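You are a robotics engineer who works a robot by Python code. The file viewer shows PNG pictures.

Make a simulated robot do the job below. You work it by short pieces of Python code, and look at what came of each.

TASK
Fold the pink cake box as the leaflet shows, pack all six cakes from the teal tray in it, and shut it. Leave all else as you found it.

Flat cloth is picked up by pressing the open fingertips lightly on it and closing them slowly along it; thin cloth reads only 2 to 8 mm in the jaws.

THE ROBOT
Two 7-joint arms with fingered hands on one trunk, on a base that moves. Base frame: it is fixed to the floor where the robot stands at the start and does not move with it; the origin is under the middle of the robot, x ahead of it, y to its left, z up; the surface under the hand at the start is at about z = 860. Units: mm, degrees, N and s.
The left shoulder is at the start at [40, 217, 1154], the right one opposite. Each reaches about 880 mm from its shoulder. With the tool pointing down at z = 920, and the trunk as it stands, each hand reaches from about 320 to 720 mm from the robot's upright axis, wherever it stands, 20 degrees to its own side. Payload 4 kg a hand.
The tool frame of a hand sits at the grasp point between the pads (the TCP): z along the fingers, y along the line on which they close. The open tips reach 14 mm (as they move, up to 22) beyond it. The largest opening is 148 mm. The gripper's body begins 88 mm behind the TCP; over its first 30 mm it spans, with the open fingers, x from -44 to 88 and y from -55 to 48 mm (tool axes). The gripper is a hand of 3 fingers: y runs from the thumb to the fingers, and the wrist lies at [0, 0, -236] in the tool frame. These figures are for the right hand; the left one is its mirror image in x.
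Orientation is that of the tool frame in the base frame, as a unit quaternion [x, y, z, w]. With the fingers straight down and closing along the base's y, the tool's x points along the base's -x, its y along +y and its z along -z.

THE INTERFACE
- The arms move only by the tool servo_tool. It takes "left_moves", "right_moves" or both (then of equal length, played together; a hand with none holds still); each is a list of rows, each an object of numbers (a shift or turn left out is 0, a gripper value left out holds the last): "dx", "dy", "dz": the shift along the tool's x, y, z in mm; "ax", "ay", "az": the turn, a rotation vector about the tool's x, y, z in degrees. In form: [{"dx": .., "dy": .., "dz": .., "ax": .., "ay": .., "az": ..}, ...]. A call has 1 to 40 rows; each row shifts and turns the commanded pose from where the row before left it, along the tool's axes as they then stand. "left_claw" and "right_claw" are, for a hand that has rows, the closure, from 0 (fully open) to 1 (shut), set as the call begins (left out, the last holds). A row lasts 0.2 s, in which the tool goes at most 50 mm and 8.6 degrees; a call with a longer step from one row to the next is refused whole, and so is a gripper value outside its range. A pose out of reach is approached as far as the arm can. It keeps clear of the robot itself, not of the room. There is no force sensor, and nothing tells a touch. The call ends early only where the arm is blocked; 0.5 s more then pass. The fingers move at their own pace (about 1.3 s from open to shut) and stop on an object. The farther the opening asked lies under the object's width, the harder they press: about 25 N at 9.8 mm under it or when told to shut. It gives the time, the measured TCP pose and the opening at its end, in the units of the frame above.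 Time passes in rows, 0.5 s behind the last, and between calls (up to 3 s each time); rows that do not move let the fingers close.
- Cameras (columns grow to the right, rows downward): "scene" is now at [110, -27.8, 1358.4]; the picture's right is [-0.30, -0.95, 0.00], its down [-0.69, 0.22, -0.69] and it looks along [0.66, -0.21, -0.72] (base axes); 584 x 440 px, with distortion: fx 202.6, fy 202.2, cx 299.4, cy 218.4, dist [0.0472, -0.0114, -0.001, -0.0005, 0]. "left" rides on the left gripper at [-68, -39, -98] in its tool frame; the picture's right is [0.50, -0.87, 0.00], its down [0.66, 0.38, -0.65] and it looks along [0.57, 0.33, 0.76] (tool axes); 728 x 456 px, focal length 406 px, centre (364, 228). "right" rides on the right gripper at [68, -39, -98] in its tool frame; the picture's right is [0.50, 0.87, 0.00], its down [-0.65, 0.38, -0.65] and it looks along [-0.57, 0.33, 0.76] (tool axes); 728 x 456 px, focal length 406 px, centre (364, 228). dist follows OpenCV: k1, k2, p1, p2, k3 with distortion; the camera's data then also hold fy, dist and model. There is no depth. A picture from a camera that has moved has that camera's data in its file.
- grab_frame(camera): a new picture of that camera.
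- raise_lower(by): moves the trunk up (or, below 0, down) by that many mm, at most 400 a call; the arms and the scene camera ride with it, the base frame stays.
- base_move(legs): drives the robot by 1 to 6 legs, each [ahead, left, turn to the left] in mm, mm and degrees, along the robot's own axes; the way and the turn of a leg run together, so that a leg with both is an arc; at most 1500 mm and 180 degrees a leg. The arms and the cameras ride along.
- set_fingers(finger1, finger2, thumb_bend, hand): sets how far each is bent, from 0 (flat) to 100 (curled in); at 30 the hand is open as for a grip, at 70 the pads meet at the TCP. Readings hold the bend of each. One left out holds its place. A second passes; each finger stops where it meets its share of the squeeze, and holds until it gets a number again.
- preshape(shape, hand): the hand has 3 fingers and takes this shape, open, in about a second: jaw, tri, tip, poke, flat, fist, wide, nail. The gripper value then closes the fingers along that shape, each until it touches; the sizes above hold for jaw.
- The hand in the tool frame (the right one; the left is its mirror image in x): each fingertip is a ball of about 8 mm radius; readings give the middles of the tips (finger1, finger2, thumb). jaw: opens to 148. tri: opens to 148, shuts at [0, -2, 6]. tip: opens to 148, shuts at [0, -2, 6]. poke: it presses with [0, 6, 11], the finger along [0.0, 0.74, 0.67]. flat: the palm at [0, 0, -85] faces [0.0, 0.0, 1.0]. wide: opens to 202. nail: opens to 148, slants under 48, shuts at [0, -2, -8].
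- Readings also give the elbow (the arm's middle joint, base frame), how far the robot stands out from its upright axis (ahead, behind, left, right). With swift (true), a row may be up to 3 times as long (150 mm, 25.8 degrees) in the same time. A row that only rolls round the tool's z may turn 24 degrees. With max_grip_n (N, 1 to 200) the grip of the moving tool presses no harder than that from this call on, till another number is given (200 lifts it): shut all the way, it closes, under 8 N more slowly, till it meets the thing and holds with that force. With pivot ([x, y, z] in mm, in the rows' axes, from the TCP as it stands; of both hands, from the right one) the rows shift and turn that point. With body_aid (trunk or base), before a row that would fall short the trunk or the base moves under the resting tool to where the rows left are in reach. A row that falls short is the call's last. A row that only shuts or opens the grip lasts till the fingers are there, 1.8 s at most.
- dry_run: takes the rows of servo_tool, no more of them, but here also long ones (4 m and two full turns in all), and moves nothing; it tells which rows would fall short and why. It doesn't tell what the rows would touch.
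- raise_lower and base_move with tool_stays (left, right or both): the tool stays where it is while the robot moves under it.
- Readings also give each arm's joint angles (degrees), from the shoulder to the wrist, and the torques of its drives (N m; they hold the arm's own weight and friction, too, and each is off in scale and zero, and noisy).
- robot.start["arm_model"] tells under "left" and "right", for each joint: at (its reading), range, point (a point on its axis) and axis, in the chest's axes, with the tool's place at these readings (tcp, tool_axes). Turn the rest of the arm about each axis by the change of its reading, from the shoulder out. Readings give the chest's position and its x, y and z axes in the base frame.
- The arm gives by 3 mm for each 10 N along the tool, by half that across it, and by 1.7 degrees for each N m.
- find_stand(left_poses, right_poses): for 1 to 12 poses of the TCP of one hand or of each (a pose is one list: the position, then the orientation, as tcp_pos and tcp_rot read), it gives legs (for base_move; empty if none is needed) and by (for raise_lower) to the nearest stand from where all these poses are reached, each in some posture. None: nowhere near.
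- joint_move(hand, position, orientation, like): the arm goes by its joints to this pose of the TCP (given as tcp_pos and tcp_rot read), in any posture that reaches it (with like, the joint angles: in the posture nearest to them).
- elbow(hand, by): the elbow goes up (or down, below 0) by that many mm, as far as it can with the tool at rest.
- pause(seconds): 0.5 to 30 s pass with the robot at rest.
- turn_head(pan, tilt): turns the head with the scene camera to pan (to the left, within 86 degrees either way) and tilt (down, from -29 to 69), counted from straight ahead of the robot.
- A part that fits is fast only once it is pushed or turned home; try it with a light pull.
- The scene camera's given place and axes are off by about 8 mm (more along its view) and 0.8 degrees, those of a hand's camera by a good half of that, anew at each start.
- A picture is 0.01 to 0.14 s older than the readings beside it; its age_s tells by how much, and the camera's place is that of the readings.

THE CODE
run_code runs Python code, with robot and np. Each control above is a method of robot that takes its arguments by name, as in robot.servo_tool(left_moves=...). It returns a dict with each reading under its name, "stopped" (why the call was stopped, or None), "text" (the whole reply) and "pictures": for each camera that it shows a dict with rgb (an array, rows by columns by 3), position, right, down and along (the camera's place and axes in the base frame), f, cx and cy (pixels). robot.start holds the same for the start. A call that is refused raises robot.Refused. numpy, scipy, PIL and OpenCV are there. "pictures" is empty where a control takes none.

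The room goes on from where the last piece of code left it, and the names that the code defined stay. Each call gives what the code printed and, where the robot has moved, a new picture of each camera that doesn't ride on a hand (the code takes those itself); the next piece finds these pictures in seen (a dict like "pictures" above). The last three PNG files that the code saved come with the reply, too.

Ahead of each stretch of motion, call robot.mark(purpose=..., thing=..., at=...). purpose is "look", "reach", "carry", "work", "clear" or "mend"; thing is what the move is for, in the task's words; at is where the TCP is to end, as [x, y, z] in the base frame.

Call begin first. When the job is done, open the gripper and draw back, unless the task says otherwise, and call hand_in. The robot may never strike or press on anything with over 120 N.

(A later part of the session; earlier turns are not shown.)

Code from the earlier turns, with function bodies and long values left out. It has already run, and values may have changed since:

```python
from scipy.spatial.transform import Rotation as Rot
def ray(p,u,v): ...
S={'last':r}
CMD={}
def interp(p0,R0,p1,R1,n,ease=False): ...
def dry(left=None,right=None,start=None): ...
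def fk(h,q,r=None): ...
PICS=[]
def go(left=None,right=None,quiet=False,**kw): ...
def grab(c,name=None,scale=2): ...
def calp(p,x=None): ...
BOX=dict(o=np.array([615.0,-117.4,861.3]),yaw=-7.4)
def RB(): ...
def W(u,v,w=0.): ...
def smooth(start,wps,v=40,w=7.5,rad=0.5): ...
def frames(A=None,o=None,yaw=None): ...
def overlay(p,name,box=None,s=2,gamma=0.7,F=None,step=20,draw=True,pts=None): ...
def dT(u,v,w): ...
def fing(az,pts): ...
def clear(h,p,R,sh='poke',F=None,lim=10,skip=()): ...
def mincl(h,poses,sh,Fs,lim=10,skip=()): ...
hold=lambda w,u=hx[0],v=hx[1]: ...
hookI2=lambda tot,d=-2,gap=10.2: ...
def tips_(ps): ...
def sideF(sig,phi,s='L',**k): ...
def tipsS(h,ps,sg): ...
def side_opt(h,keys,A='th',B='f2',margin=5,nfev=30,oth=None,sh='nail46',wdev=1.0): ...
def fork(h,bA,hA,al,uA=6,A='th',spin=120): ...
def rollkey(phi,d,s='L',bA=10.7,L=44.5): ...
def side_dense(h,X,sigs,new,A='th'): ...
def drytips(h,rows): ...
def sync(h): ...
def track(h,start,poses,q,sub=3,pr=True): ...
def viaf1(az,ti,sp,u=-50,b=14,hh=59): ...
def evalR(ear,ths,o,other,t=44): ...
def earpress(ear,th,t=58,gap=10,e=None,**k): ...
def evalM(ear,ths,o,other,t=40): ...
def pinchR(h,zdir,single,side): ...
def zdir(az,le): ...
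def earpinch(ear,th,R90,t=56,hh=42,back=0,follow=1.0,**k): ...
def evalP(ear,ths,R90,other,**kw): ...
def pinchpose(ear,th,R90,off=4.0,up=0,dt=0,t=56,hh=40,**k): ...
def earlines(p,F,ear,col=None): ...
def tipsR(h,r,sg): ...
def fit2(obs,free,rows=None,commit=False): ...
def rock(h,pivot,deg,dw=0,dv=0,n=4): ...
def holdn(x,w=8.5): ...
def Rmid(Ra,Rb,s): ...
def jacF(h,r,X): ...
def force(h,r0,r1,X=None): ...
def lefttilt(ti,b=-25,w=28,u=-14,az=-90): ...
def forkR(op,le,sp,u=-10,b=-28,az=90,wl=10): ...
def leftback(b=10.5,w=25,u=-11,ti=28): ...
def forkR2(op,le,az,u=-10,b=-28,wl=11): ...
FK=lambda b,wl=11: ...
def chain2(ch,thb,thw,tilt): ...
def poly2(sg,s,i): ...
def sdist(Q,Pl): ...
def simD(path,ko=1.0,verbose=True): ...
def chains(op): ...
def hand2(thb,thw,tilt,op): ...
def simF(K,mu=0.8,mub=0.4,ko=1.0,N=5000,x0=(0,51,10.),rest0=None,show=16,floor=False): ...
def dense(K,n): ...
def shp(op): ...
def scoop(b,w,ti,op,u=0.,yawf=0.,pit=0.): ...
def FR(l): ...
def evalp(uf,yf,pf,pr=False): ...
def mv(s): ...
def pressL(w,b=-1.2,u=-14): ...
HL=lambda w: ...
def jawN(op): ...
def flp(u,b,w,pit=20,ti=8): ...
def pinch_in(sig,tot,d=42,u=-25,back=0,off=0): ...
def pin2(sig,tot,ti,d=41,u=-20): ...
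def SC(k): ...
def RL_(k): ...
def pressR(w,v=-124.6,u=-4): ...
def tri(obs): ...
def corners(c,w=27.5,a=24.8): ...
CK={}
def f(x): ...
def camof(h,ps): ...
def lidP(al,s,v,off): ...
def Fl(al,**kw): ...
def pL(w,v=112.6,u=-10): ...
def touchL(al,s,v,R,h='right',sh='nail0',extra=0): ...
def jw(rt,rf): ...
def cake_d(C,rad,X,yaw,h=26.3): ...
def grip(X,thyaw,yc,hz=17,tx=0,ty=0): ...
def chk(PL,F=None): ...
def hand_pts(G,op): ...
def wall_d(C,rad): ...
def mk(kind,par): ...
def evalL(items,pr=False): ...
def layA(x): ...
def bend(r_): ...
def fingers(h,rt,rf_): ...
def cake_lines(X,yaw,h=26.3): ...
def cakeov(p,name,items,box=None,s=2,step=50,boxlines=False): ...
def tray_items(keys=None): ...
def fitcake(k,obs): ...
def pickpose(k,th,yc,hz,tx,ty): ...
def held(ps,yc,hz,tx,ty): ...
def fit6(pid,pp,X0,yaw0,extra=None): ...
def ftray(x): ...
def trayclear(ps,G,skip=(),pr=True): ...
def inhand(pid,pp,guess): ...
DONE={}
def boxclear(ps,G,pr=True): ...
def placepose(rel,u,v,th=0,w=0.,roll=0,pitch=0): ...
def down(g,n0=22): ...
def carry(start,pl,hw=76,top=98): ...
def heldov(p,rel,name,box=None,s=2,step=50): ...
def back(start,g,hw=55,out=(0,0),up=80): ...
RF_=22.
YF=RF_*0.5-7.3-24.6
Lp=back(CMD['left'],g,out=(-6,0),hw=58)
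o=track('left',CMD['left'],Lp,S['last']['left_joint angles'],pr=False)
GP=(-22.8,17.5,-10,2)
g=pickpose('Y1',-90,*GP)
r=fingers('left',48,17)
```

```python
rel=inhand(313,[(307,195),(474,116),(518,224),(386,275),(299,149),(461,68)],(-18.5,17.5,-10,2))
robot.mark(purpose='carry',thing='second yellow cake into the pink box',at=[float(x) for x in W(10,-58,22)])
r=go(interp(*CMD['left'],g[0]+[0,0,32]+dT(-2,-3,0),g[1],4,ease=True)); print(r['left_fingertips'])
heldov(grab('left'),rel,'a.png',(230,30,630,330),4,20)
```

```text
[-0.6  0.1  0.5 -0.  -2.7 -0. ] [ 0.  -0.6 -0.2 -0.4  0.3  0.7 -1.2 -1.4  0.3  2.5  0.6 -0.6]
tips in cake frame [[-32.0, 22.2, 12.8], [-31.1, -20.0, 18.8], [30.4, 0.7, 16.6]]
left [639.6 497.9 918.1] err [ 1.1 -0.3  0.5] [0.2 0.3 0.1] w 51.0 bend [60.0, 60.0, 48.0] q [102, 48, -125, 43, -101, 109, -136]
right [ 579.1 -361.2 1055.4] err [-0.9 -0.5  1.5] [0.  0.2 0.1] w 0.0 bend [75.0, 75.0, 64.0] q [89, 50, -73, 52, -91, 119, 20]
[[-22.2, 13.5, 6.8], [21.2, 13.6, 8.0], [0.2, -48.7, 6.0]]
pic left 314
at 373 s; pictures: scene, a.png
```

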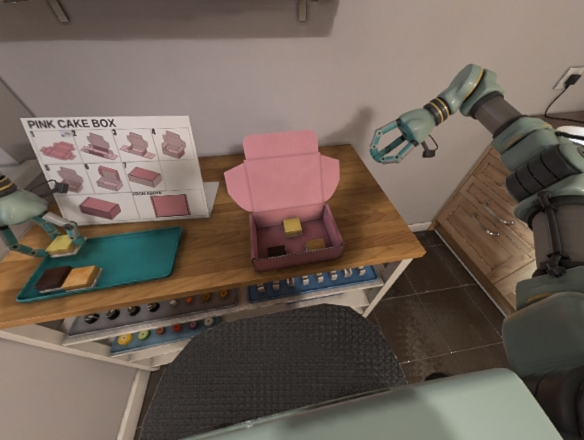

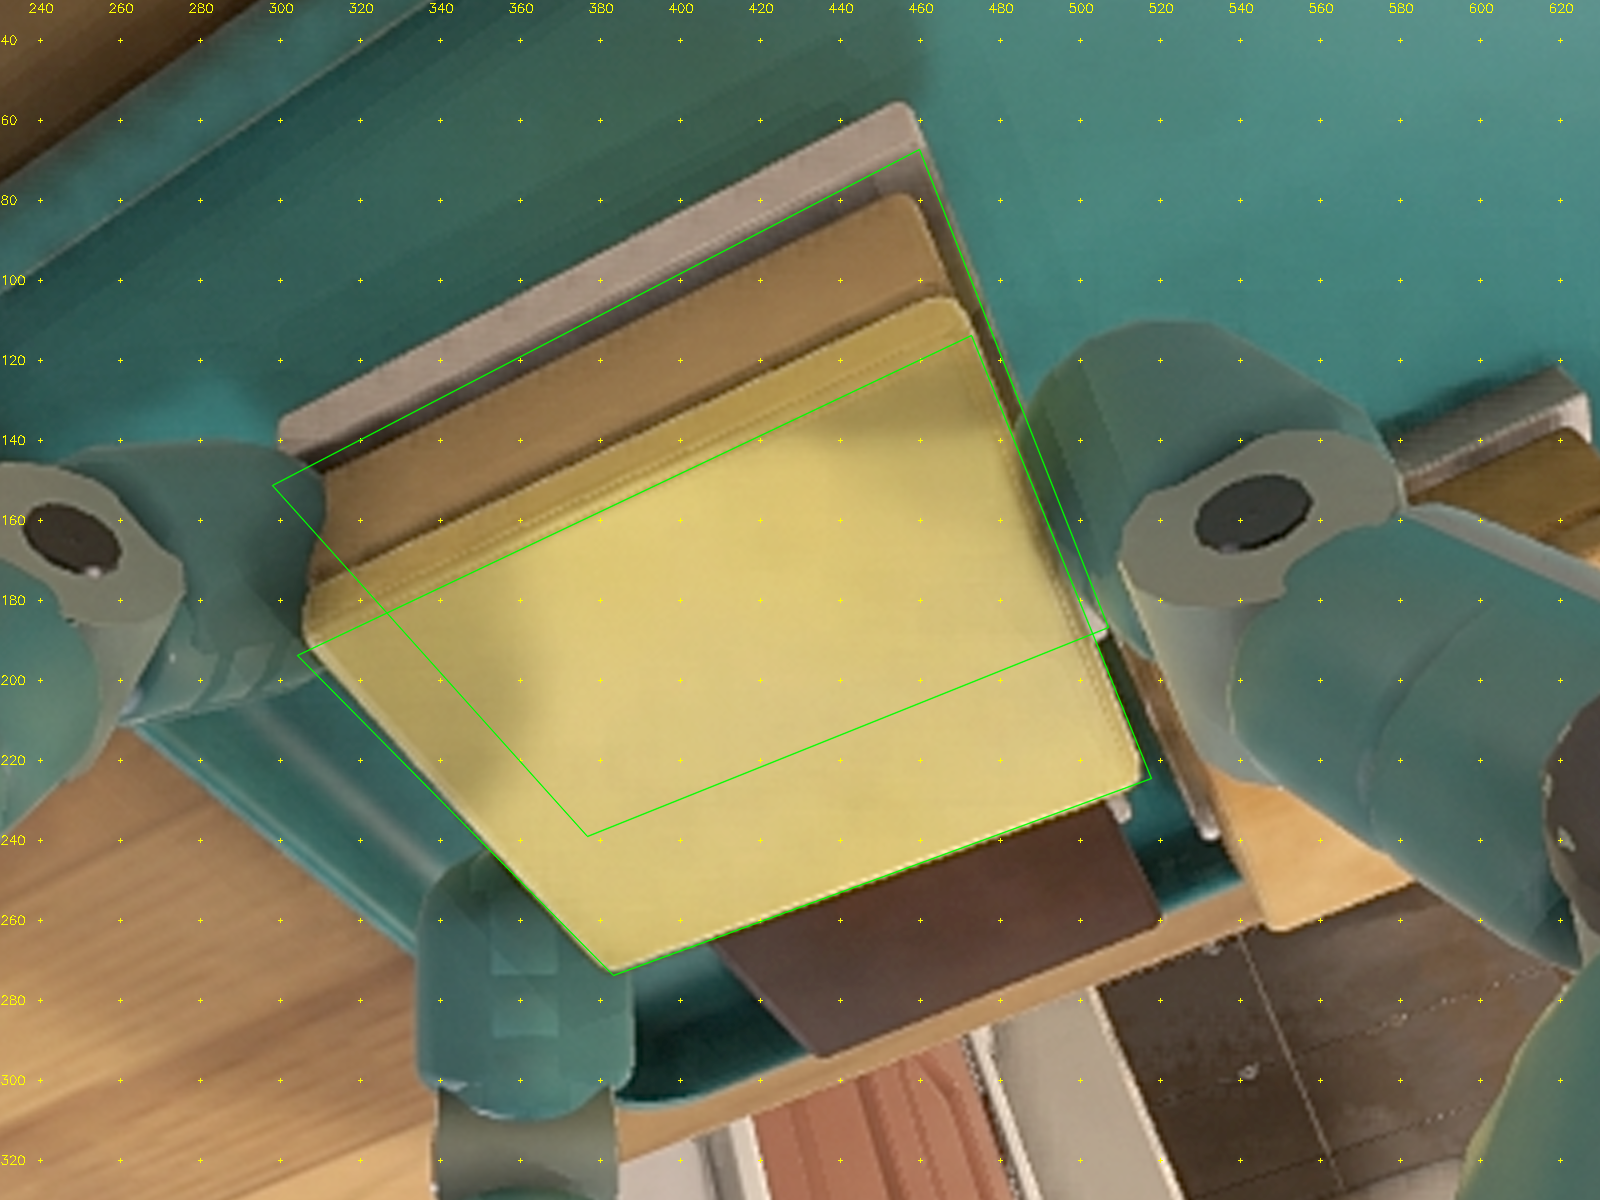

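```python
rel=inhand(314,[(305,190),(472,111),(516,224),(382.5,274),(299,144),(459,66)],(-18.5,17.5,-10,2))
for u,v,ro,pi in [(31,-58.5,0,0),(32,-58.5,0,-2),(31,-58.5,-1.5,-2),(30,-58,0,-3)]:
    print(u,v,ro,pi,boxclear(placepose(rel,u,v,0,0.5,ro,pi),(52,29)))
```

```text
[-0.5  0.1 -0.1 -1.9 -2.7 -0.8] [ 0.1 -1.5 -0.4 -0.1 -0.2  0.6 -0.5 -1.2 -0.4  3.3  1.3 -0.9]
tips in cake frame [[-32.2, 21.6, 14.1], [-31.4, -21.5, 19.3], [30.4, 0.8, 17.2]]
31 -58.5 0 0 {'uw': (-1.4, 'th1'), 'vw': (2.5, 'f21'), 'floor': 6.7, 'O2': (6.4, 'f10')}
32 -58.5 0 -2 {'uw': (0.1, 'th1'), 'vw': (2.3, 'f21'), 'floor': 5.5, 'O2': (6.5, 'f10')}
31 -58.5 -1.5 -2 {'uw': (1.0, 'th1'), 'vw': (4.3, 'f21'), 'floor': 4.9, 'O2': (6.0, 'f10')}
30 -58 0 -3 {'uw': (3.3, 'th1'), 'vw': (2.5, 'f21'), 'floor': 4.9, 'O2': (4.8, 'f10')}
at 373 s; pictures: none, as the robot has not moved
```

```python
pl=placepose(rel,29.5,-58.3,0,0.8,-1,-3); print(boxclear(pl,(52,29)))
def carry2(start,pl,hw=76,top=98):
    zt=pl[0][2]; hov=(pl[0]+[0,0,hw],pl[1]); d=hov[0]-start[0]; d[2]=0; L=np.linalg.norm(d); d/=L
    Rm=lambda s:start[1]*Rot.from_rotvec((start[1].inv()*pl[1]).as_rotvec()*s); xy=start[0]*[1,1,0]; f=dT(-22,0,0)
    wp=[(xy+d*35+[0,0,zt+66],Rm(0.06),26),(xy+d*130+f+[0,0,zt+top-8],Rm(0.25),40),(hov[0]-d*190+f+[0,0,top-hw],Rm(0.75),42),(hov[0]-d*35+[0,0,top-hw],Rm(0.97),42),hov+(24,)]
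    return smooth(start,wp,w=8)
Lp=carry2(CMD['left'],pl); print(len(Lp),mincl('left',Lp,jw(49,26),frames(),lim=25)); dry(Lp)
r=go(Lp); print(r['left_fingertips'])
heldov(grab('left'),rel,'a.png')
```

```text
{'uw': (3.9, 'th1'), 'vw': (3.8, 'f21'), 'floor': 4.8, 'O2': (4.3, 'f10')}
20 {}
every row is in reach
left fingertips at the last pose, as now bent (base frame): [[491.0, -135.0, 950.0], [485.0, -178.0, 957.0], [550.0, -163.0, 957.0]]
left [ 501.8 -157.   960.9] err [ 0.7  0.5 -0.6] [-0.2  0.1 -0.2] w 51.0 bend [60.0, 60.0, 48.0] q [99, 1, -94, 86, -110, 92, 59]
right [ 580.3 -361.3 1054.4] err [ 0.3 -0.6  0.5] [ 0.1  0.1 -0.1] w 0.0 bend [75.0, 75.0, 64.0] q [89, 49, -73, 53, -91, 119, 20]
[[-22.2, 13.5, 6.8], [21.2, 13.6, 8.0], [0.2, -48.7, 6.0]]
pic left 315
at 378 s; pictures: scene, a.png
```

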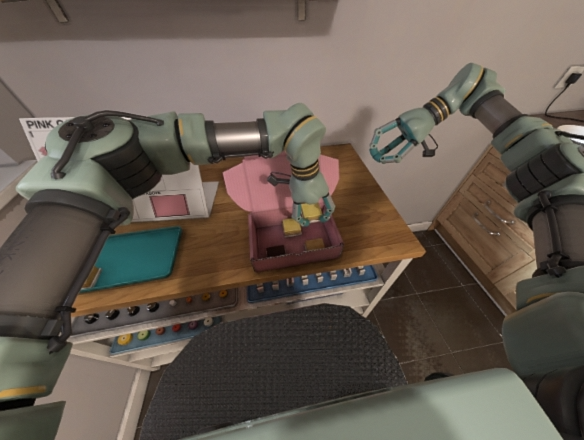

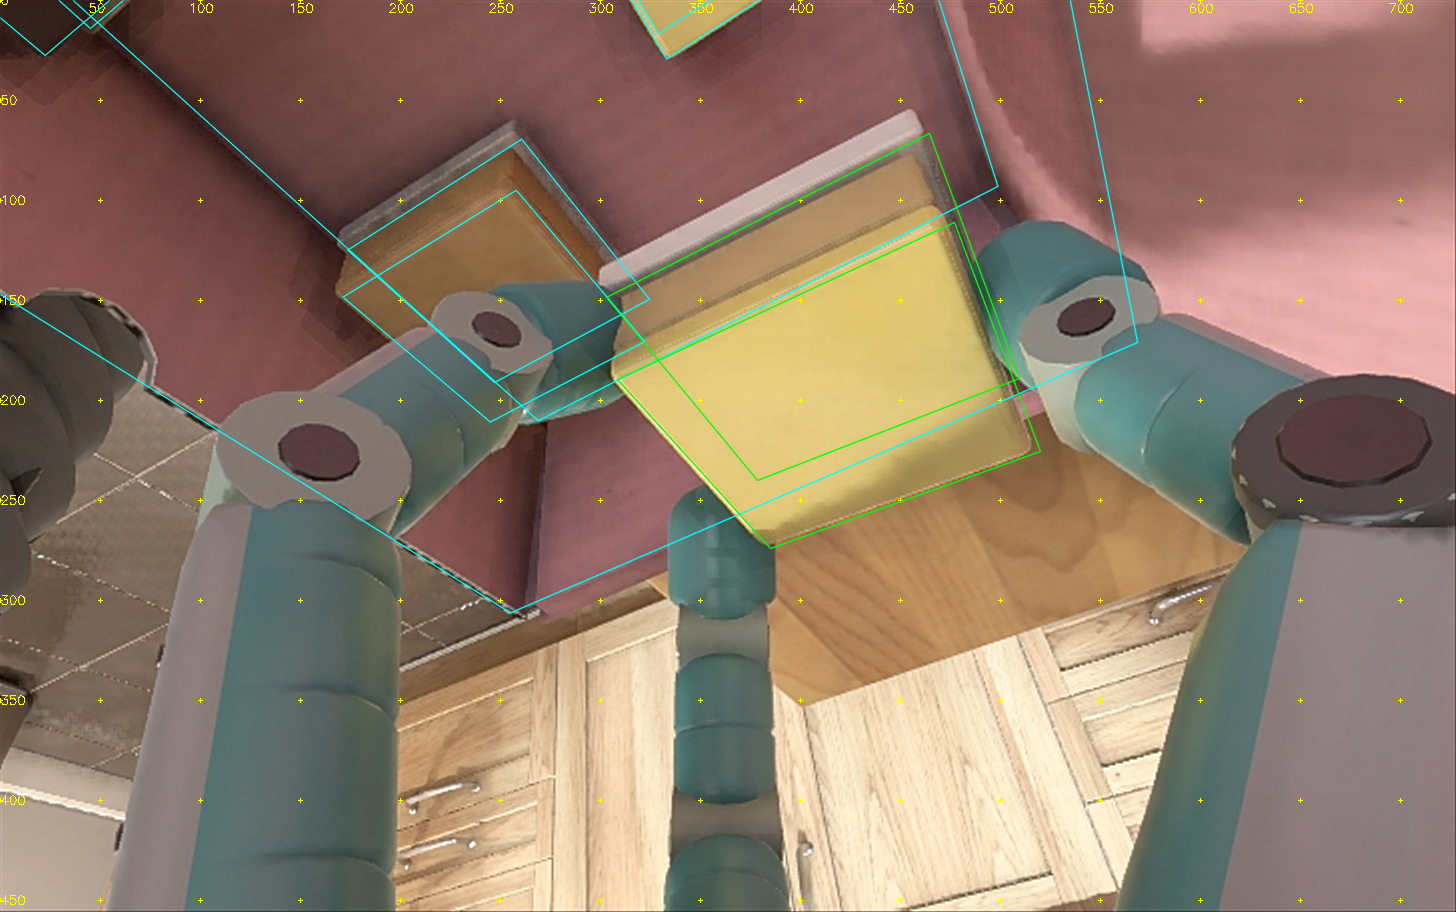

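```python
r=go(smooth(CMD['left'],[(pl[0]+[0,0,26],pl[1],19),(pl[0],pl[1],9)])); print(r['left_fingertips'])
heldov(grab('left'),rel,'a.png')
robot.mark(purpose='clear',thing='second yellow cake: let go in the box',at=[float(x) for x in pl[0]+[0,0,80]])
r=fingers('left',55,28.5)
DONE['Y1']=[29,-58.3,0]; CK.pop('Y1')
p=grab('left'); cakeov(p,'b.png',[(W(c[0],c[1],0),BOX['yaw']+c[2]) for c in DONE.values()],boxlines=True)
```

```text
left [ 501.4 -155.4  887. ] err [0.3 2.1 1.5] [-0.2 -0.2 -0.1] w 50.5 bend [60.0, 60.0, 48.0] q [92, 0, -98, 86, -115, 86, 62]
right [ 579.8 -361.5 1054.6] err [-0.2 -0.8  0.7] [ 0.1  0.1 -0.1] w 0.0 bend [75.0, 75.0, 64.0] q [89, 49, -73, 53, -91, 119, 20]
[[-22.2, 13.5, 6.8], [21.2, 13.6, 8.0], [0.2, -48.7, 6.0]]
pic left 316
bend [59.0, 58.0, 45.0] r [27.3 29.2 55.9] z [6.3 6.9 6.5] None
pic left 317
at 381 s; pictures: scene, a.png, b.png
```

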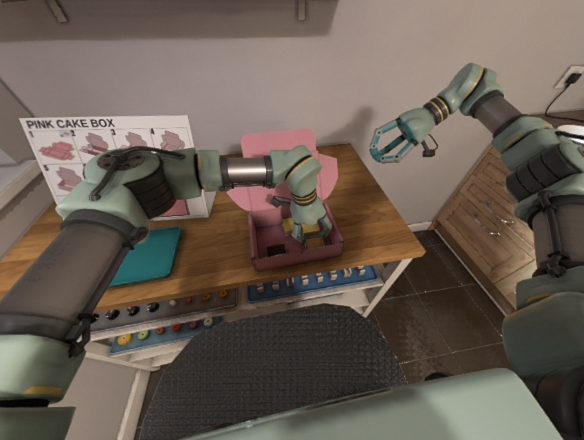

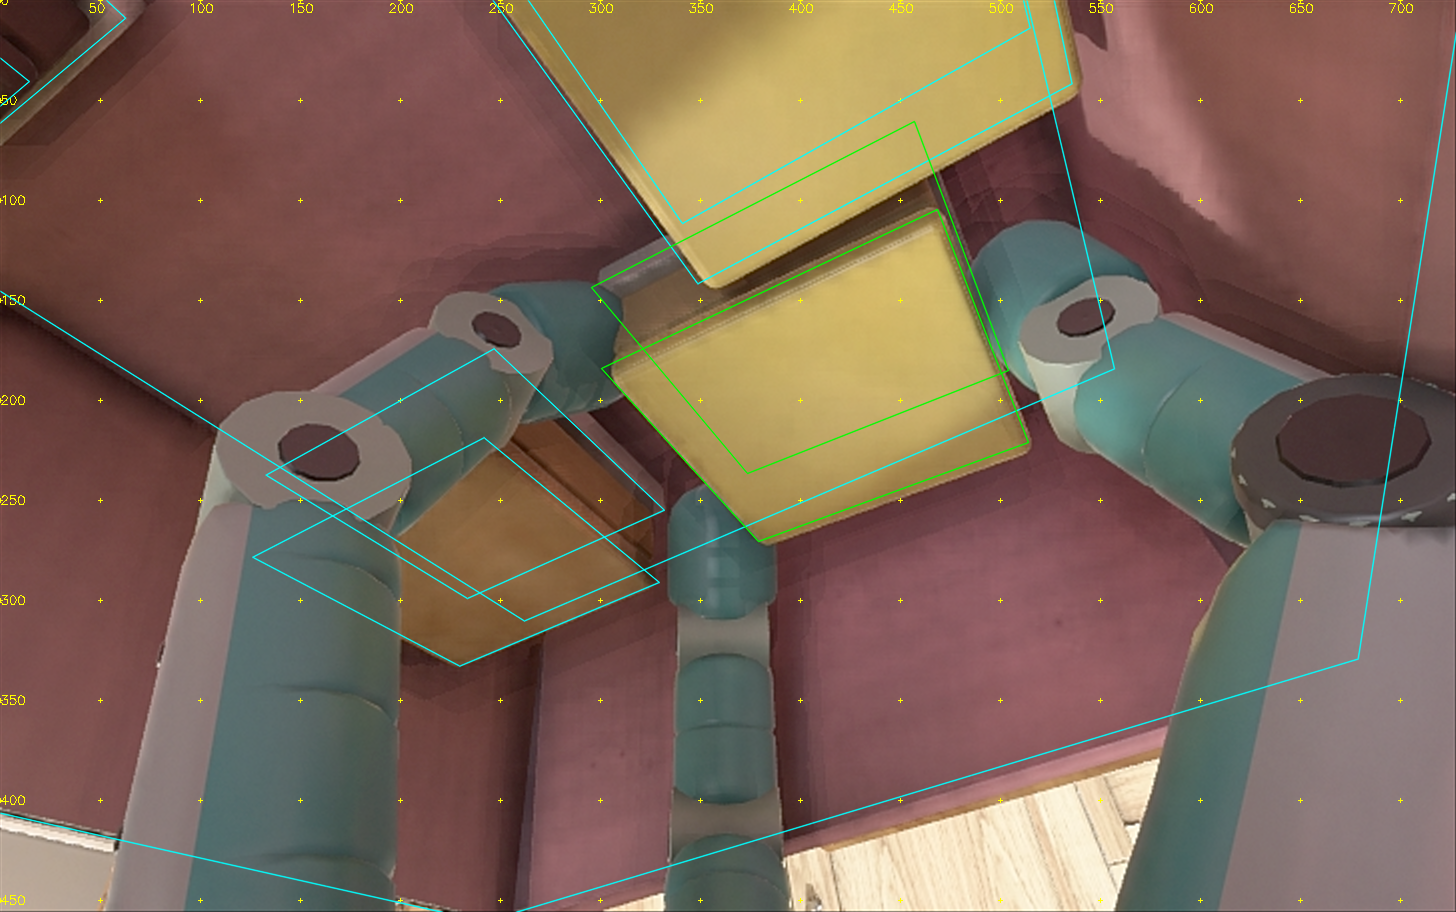

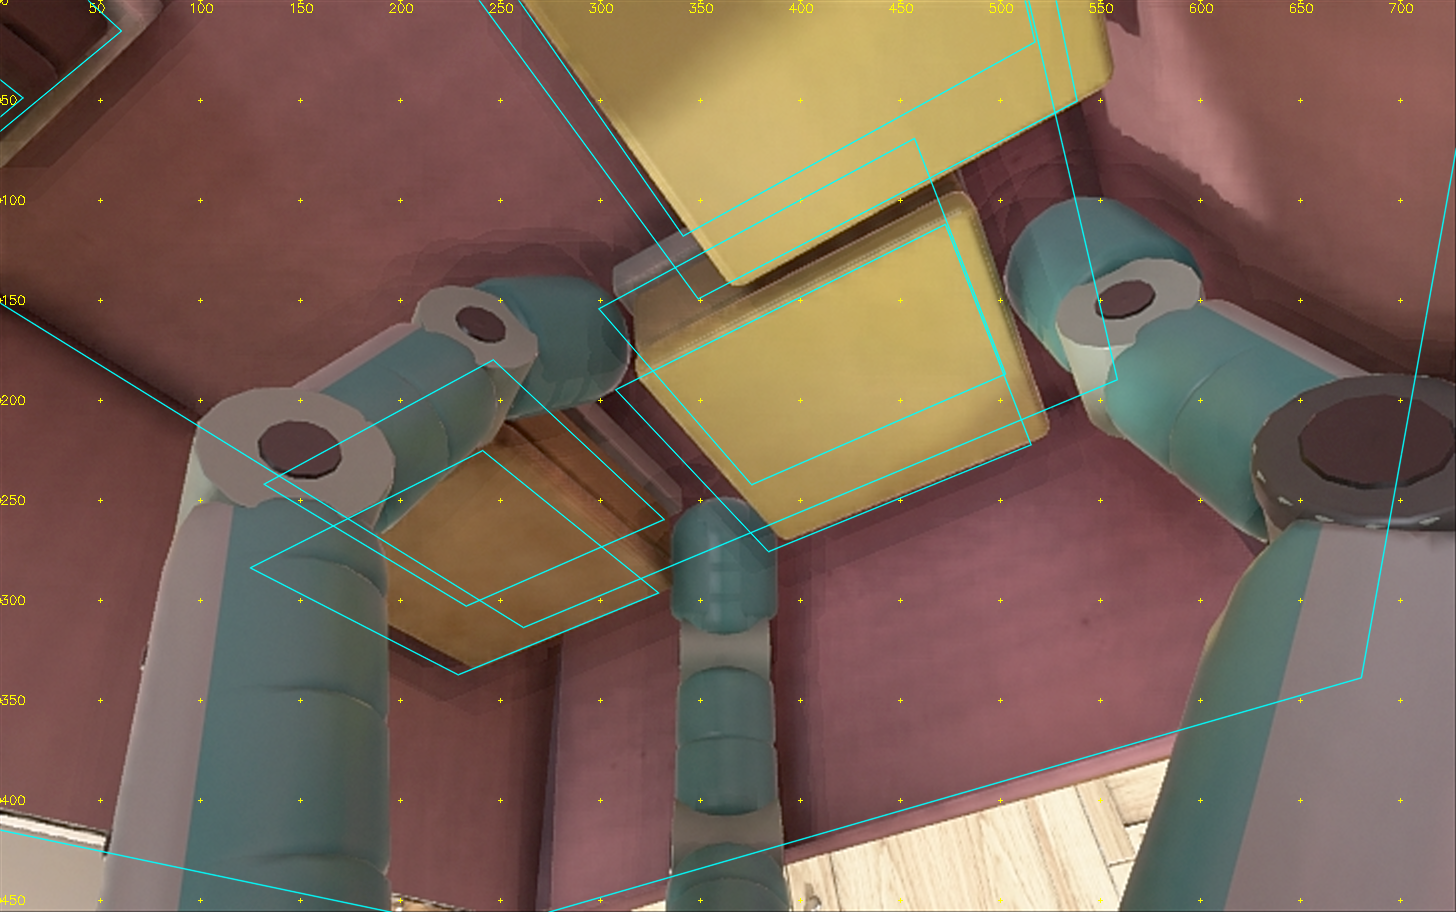

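```python
def hub(pid,px,az,off):
    p=PICS[pid]; pc=calp(p); P0=np.array(p['position']); A=np.stack([p['right'],p['down'],p['along']],1)
    At=np.array([[0.5,-0.866,0],[0.66,0.38,-0.65],[0.57,0.33,0.76]]).T; U,_,Vt=np.linalg.svd(At); At=U@Vt
    G=At@A.T; o=np.array([-68,-39,-98.])+G@(pc['position']-P0); d=G@ray(pc,*px)
    e=np.array([np.cos(np.radians(az)),np.sin(np.radians(az)),0]); n=np.array([-e[1],e[0],0]); sg=np.sign(o@n)
    X=o+d*((sg*off-o@n)/(d@n)); return np.round([X@e,X[2]],1).tolist()
for pid,rt,pip,dip in [(295,10.5,(530,235),(422,203)),(299,21,(577,225),(456,191)),(284,30,(612,225),(484,180)),(316,48.7,(676,220),(543,158)),(317,55.9,(689,221),(563,148)),(309,59.9,(697,222),(573,146))]:
    print('th',rt,'PIP',hub(pid,pip,-90,10),'DIP',hub(pid,dip,-90,9),'model',np.round(jw(rt,30)['th'][1:3],1).tolist())
for pid,rt,pip,dip in [(316,26,(159,226),(248,164)),(295,37.2,(110,221),(204,151)),(299,43,(91,220),(185,144))]:
    print('f',rt,'PIP',hub(pid,pip,150,10),'DIP',hub(pid,dip,150,9),'model',np.round(jw(30,rt)['f'][1:3],1).tolist())
```

```text
th 10.5 PIP [43.1, -41.2] DIP [22.1, -15.6] model [[25.3, -16.5], [54.4, -44.2]]
th 21 PIP [51.4, -43.1] DIP [31.5, -16.7] model [[32.7, -16.5], [55.8, -44.7]]
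th 30 PIP [56.4, -46.0] DIP [38.9, -17.1] model [[39.0, -16.5], [57.0, -45.0]]
th 48.7 PIP [64.9, -49.7] DIP [53.1, -18.4] model [[52.1, -16.5], [59.5, -45.7]]
th 55.9 PIP [66.2, -50.8] DIP [57.9, -17.9] model [[57.2, -16.5], [60.5, -46.0]]
th 59.9 PIP [67.0, -51.5] DIP [59.8, -18.7] model [[60.0, -16.5], [61.0, -46.2]]
f 26 PIP [51.5, -43.6] DIP [40.8, -11.4] model [[42.1, -12.5], [54.3, -43.8]]
f 37.2 PIP [58.8, -46.6] DIP [51.5, -14.1] model [[48.8, -13.1], [56.2, -44.4]]
f 43 PIP [61.3, -47.8] DIP [55.9, -14.7] model [[52.2, -13.5], [57.2, -44.8]]
at 381 s; pictures: none, as the robot has not moved
```

```python
def jw(rt,rf):
    rr=[8,10.5,21,30,37,43,49,56,60,82]; PR=[41,43.1,50,55.5,59,61.8,64.5,66.2,67,66]; PZ=[-41,-41.2,-43,-45.5,-46.8,-48,-49.7,-50.8,-51.5,-51]
    I=np.interp
    th=[(rt,6),(I(rt,[10.5,21,30,48.7,56,60,82],[22.1,31.5,38.9,53.1,57.9,59.8,75]),-17),(I(rt,rr,PR),I(rt,rr,PZ)),(42,-92)]
    f=[(rf,6),(I(rf,[8,26,37.2,43,60,82],[23.5,40.8,51.5,55.9,65,76]),I(rf,[8,26,43,60],[-10,-11.4,-14.7,-17])),(I(rf,rr,PR),I(rf,rr,PZ)),(42,-92)]
    return dict(th=th,f=f)
def hand_pts(G,op):
    rt,rf_=G; sh=jw(rt+op[0],rf_+op[1]); P=[];Rr=[];N=[]
    for az,k,nm in [(-90,'th','th'),(30,'f','f2'),(150,'f','f1')]:
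        P_=fing(az,sh[k])
        for j,(a,b,ra,rb) in enumerate(zip(P_[:-1],P_[1:],(8.2,8.5,10.3),(8.5,10.3,11))):
            for s in np.linspace(0,1,6): P.append(a+(b-a)*s); Rr.append(ra+(rb-ra)*s); N.append(nm+str(j))
    return np.array(P),np.array(Rr),N
print(boxclear(CMD['left'],(55.9,28)))
for GP in [(-25.6,19,10,-2),(-25.6,19.5,9,-2),(-25.6,19,10,0),(-26,20,8,0)]:
    g=pickpose('C1',0,*GP); rl=grip(np.zeros(3),0,GP[0]+2.6,*GP[1:])
    print(GP,trayclear(g,(61.5,19)),(rl[0]+rl[1].apply([[-16.5,9.5,6],[16.5,9.5,6],[0,-54.5,6]]))[:,2].round(1))
    for u,v,ro,pi in [(29,57,0,-3),(29,57,1,-5)]: print('   ',boxclear(placepose(rl,u,v,0,0.8,ro,pi),(60,21)))
```

```text
{'uw': (-1.3, 'th1'), 'vw': (3.9, 'f21'), 'floor': 5.1, 'O2': (4.4, 'f10'), 'Y1': (-0.9, 'f20')}
(-25.6, 19, 10, -2) {'C1': (1.9, 'f10'), 'O1': (0.6, 'f20'), 'rim': (1.6, 'f20'), 'floor': 9.1} [23.  17.3 17.9]
    {'uw': (1.9, 'th1'), 'vw': (9.2, 'f11'), 'floor': 7.8, 'C2': (2.8, 'f20')}
    {'uw': (4.5, 'th1'), 'vw': (10.1, 'f11'), 'floor': 6.3, 'C2': (2.2, 'f20')}
(-25.6, 19.5, 9, -2) {'C1': (1.9, 'f20'), 'O1': (1.4, 'f20'), 'rim': (2.0, 'f20'), 'floor': 9.9} [23.2 18.  18.4]
    {'uw': (2.0, 'th1'), 'vw': (8.2, 'f11'), 'floor': 8.6, 'C2': (2.8, 'f20')}
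    {'uw': (4.6, 'th1'), 'vw': (9.2, 'f11'), 'floor': 7.1, 'C2': (2.0, 'f20')}
(-25.6, 19, 10, 0) {'C1': (1.9, 'f10'), 'O1': (0.1, 'f20'), 'rim': (1.1, 'f20'), 'floor': 7.9} [21.9 16.1 19. ]
    {'uw': (3.9, 'th1'), 'vw': (8.5, 'f11'), 'floor': 6.7, 'C2': (2.2, 'f20')}
    {'uw': (5.4, 'th0'), 'vw': (9.5, 'f11'), 'floor': 5.1, 'C2': (1.7, 'f20')}
(-26, 20, 8, 0) {'C1': (2.1, 'th0'), 'O1': (1.7, 'f20'), 'rim': (1.4, 'f20'), 'floor': 9.5} [22.3 17.7 20. ]
    {'uw': (4.6, 'th1'), 'vw': (6.6, 'f11'), 'floor': 8.3, 'C2': (1.8, 'f20')}
    {'uw': (6.0, 'th0'), 'vw': (7.6, 'f11'), 'floor': 6.7, 'C2': (1.1, 'f20')}
at 381 s; pictures: none, as the robot has not moved
```

```python
CK['O1']=CK['O1']+[1.5,3,0]
GP=(-25.8,20,6.5,-1.5); g=pickpose('C1',0,*GP); print(trayclear(g,(61.5,19)))
Lp=back(CMD['left'],g,out=(-3.5,3),hw=58); print(len(Lp),mincl('left',Lp[3:],jw(56,28),frames(),lim=10,skip=('oL','oR','eFL','eFR','eBL','eBR'))); dry(Lp)
o=track('left',CMD['left'],Lp,S['last']['left_joint angles'],pr=False); print(o[-1][0].round(),fk('left',o[-1][0])[2][3].round())
robot.mark(purpose='reach',thing='second chocolate cake on the teal tray',at=[float(x) for x in g[0]])
r=go(Lp); print(r['left_elbow'])
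r=fingers('left',61.5,19)
cakeov(grab('left'),'a.png',tray_items())
cakeov(grab('scene'),'b.png',[(W(c[0],c[1],0),BOX['yaw']+c[2]) for c in DONE.values()],(230,180,370,290),10,10,boxlines=True)
overlay(grab('right'),'c.png',(300,0,650,200),4)
```

```text
{'C1': (2.1, 'f10'), 'O1': (1.1, 'f20'), 'rim': (2.4, 'f20'), 'floor': 10.9}
21 {}
every row is in reach
left fingertips at the last pose, as now bent (base frame): [[523.0, 523.0, 944.0], [517.0, 475.0, 939.0], [590.0, 492.0, 941.0]]
[ 121.   74. -124.   95. -122.  108.  -15.] [ 274.  562. 1201.]
left [535.2 496.  948.8] err [ 1.9 -0.6  1.2] [-0.1 -0.2  0. ] w 60.5 bend [58.0, 58.0, 45.0] q [121, 74, -123, 96, -123, 108, -15]
right [ 580.1 -360.1 1054.8] err [0.1 0.6 0.9] [-0.   0.1 -0.1] w 0.0 bend [75.0, 75.0, 64.0] q [89, 49, -73, 52, -91, 119, 20]
[270.1, 566.2, 1199.9]
bend [63.0, 63.0, 42.0] r [20.8 20.3 62.7] z [5.9 6.4 5.9] None
pic left 318
pic scene 319
pic right 320
at 388 s; pictures: scene, a.png, b.png, c.png
```

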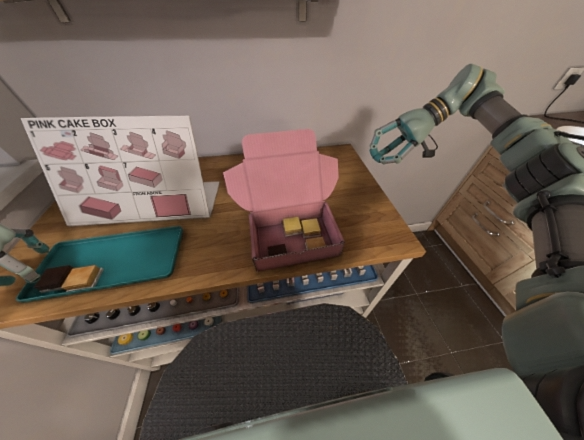

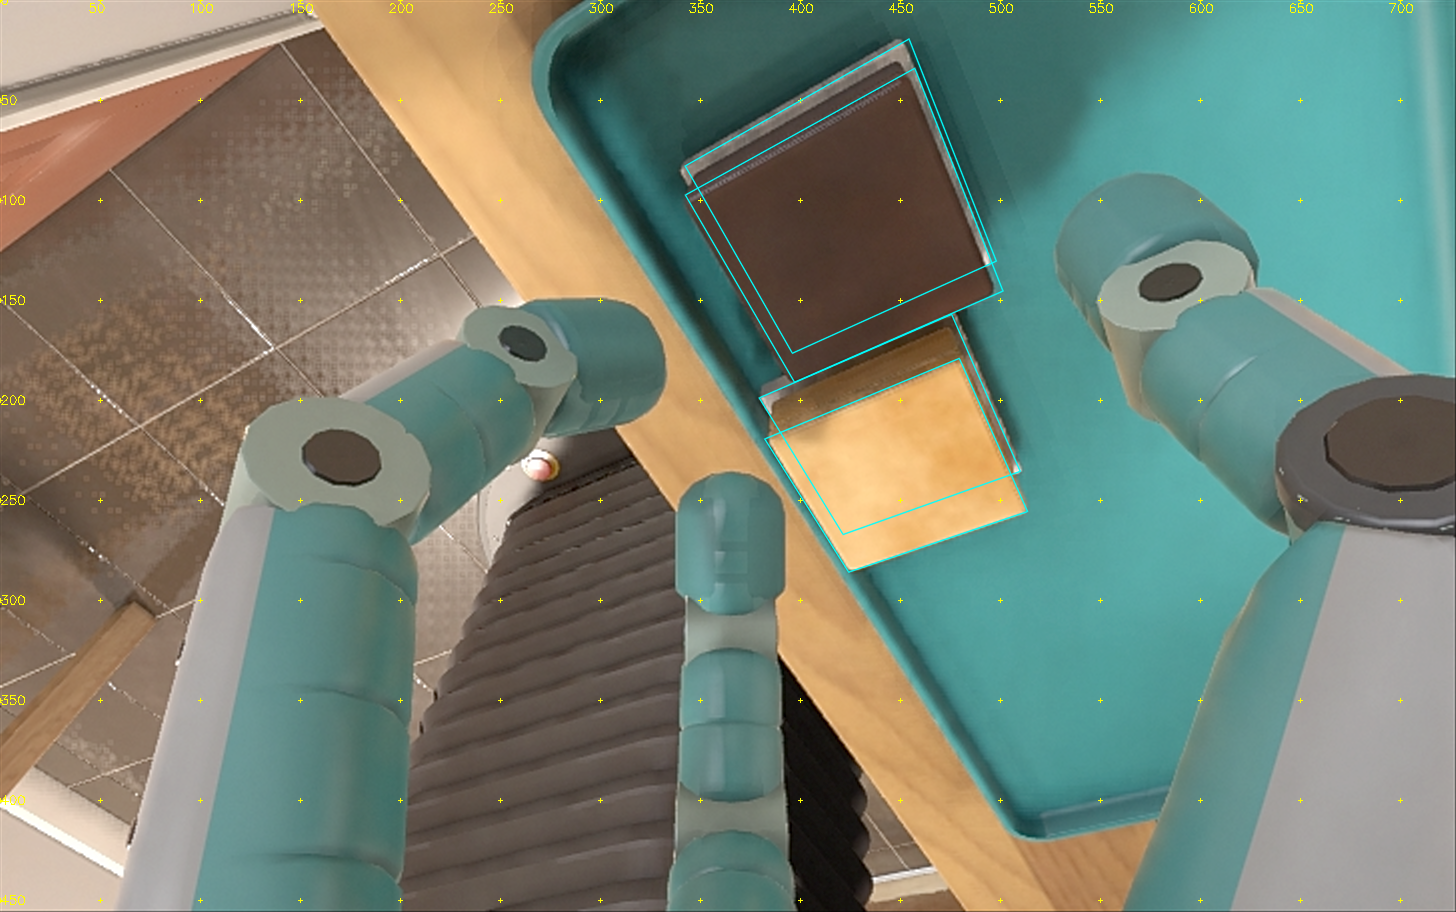

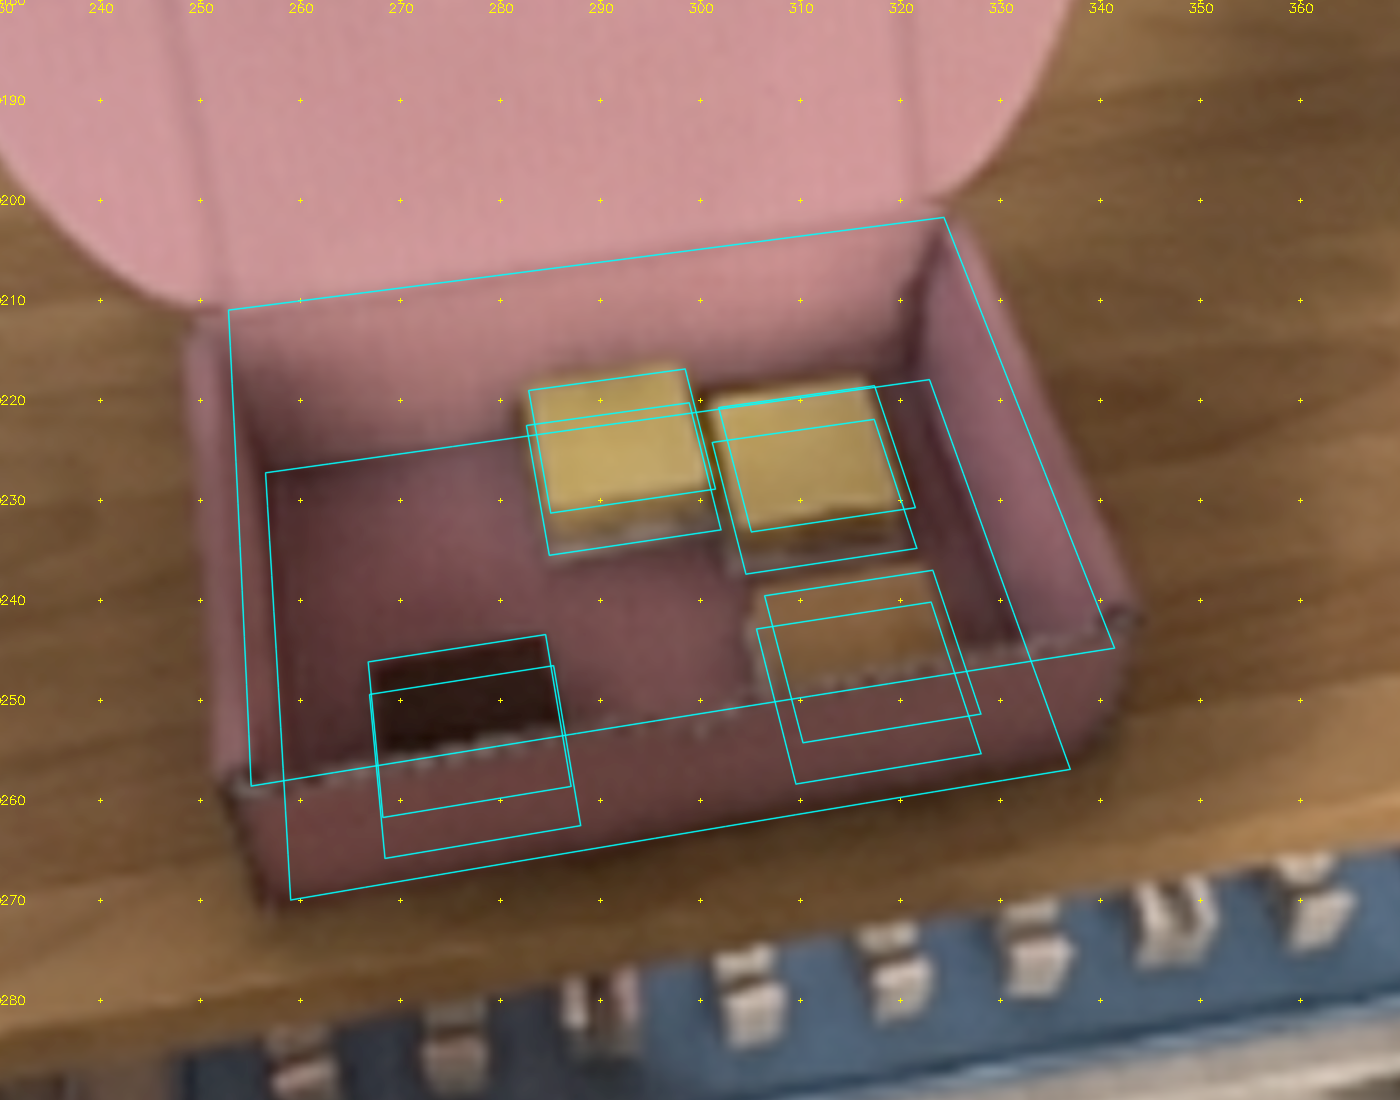

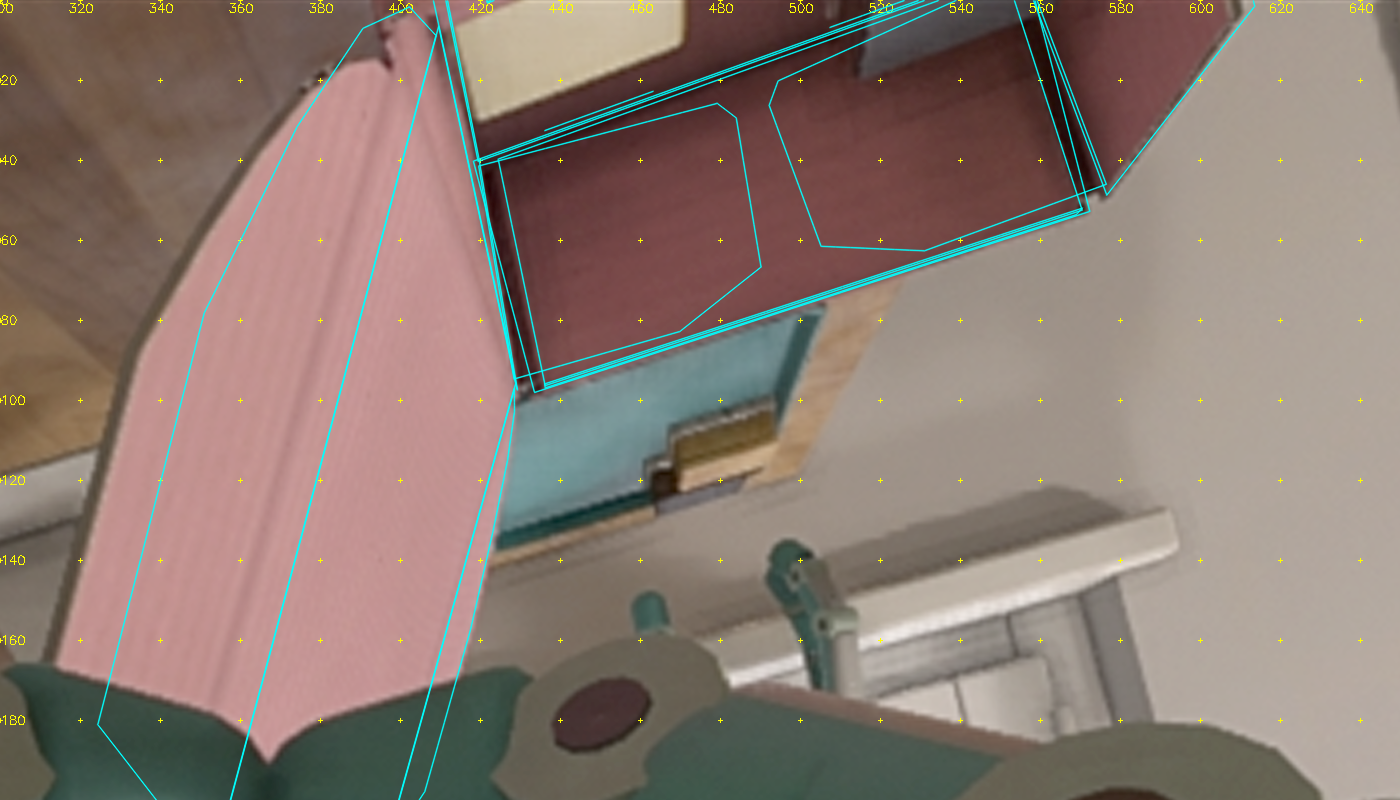

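```python
BOX['o']=BOX['o']+RB().apply([2.5,0.3,0]); BOX['yaw']+=1.05
DONE['Y1']=[29.3,-57.5,0]
CK['C1']=CK['C1']+[-0.5,-0.5,0]
GP=(-26,20,6.5,-1.5); g=pickpose('C1',0,*GP); print(trayclear(g,(62.5,20.5)))
r=go(smooth(CMD['left'],[(g[0]+[0,0,22],g[1],17),(g[0],g[1],9)]))
cakeov(grab('left'),'a.png',tray_items(),(230,30,630,330),4,20)
r=fingers('left',52,15); print(r['left_fingertips'])
cakeov(grab('left'),'b.png',tray_items(),(230,30,630,330),4,20)
```

```text
{'C1': (3.0, 'f20'), 'O1': (0.2, 'f20'), 'rim': (1.1, 'f20'), 'floor': 10.7}
left [533.3 496.4 890.8] err [0.8 0.2 1.2] [-0.1 -0.   0. ] w 59.5 bend [64.0, 64.0, 42.0] q [112, 75, -122, 96, -121, 98, -9]
right [ 580.1 -360.  1054.8] err [0.1 0.7 0.9] [-0.   0.1 -0.1] w 0.0 bend [75.0, 75.0, 64.0] q [89, 49, -73, 52, -91, 119, 20]
pic left 321
bend [65.0, 66.0, 45.0] r [17.2 15.6 53.3] z [6.  6.5 6.3] None
[[-14.1, 9.8, 6.0], [12.5, 9.4, 6.5], [-0.7, -53.3, 6.3]]
pic left 322
at 391 s; pictures: scene, a.png, b.png
```

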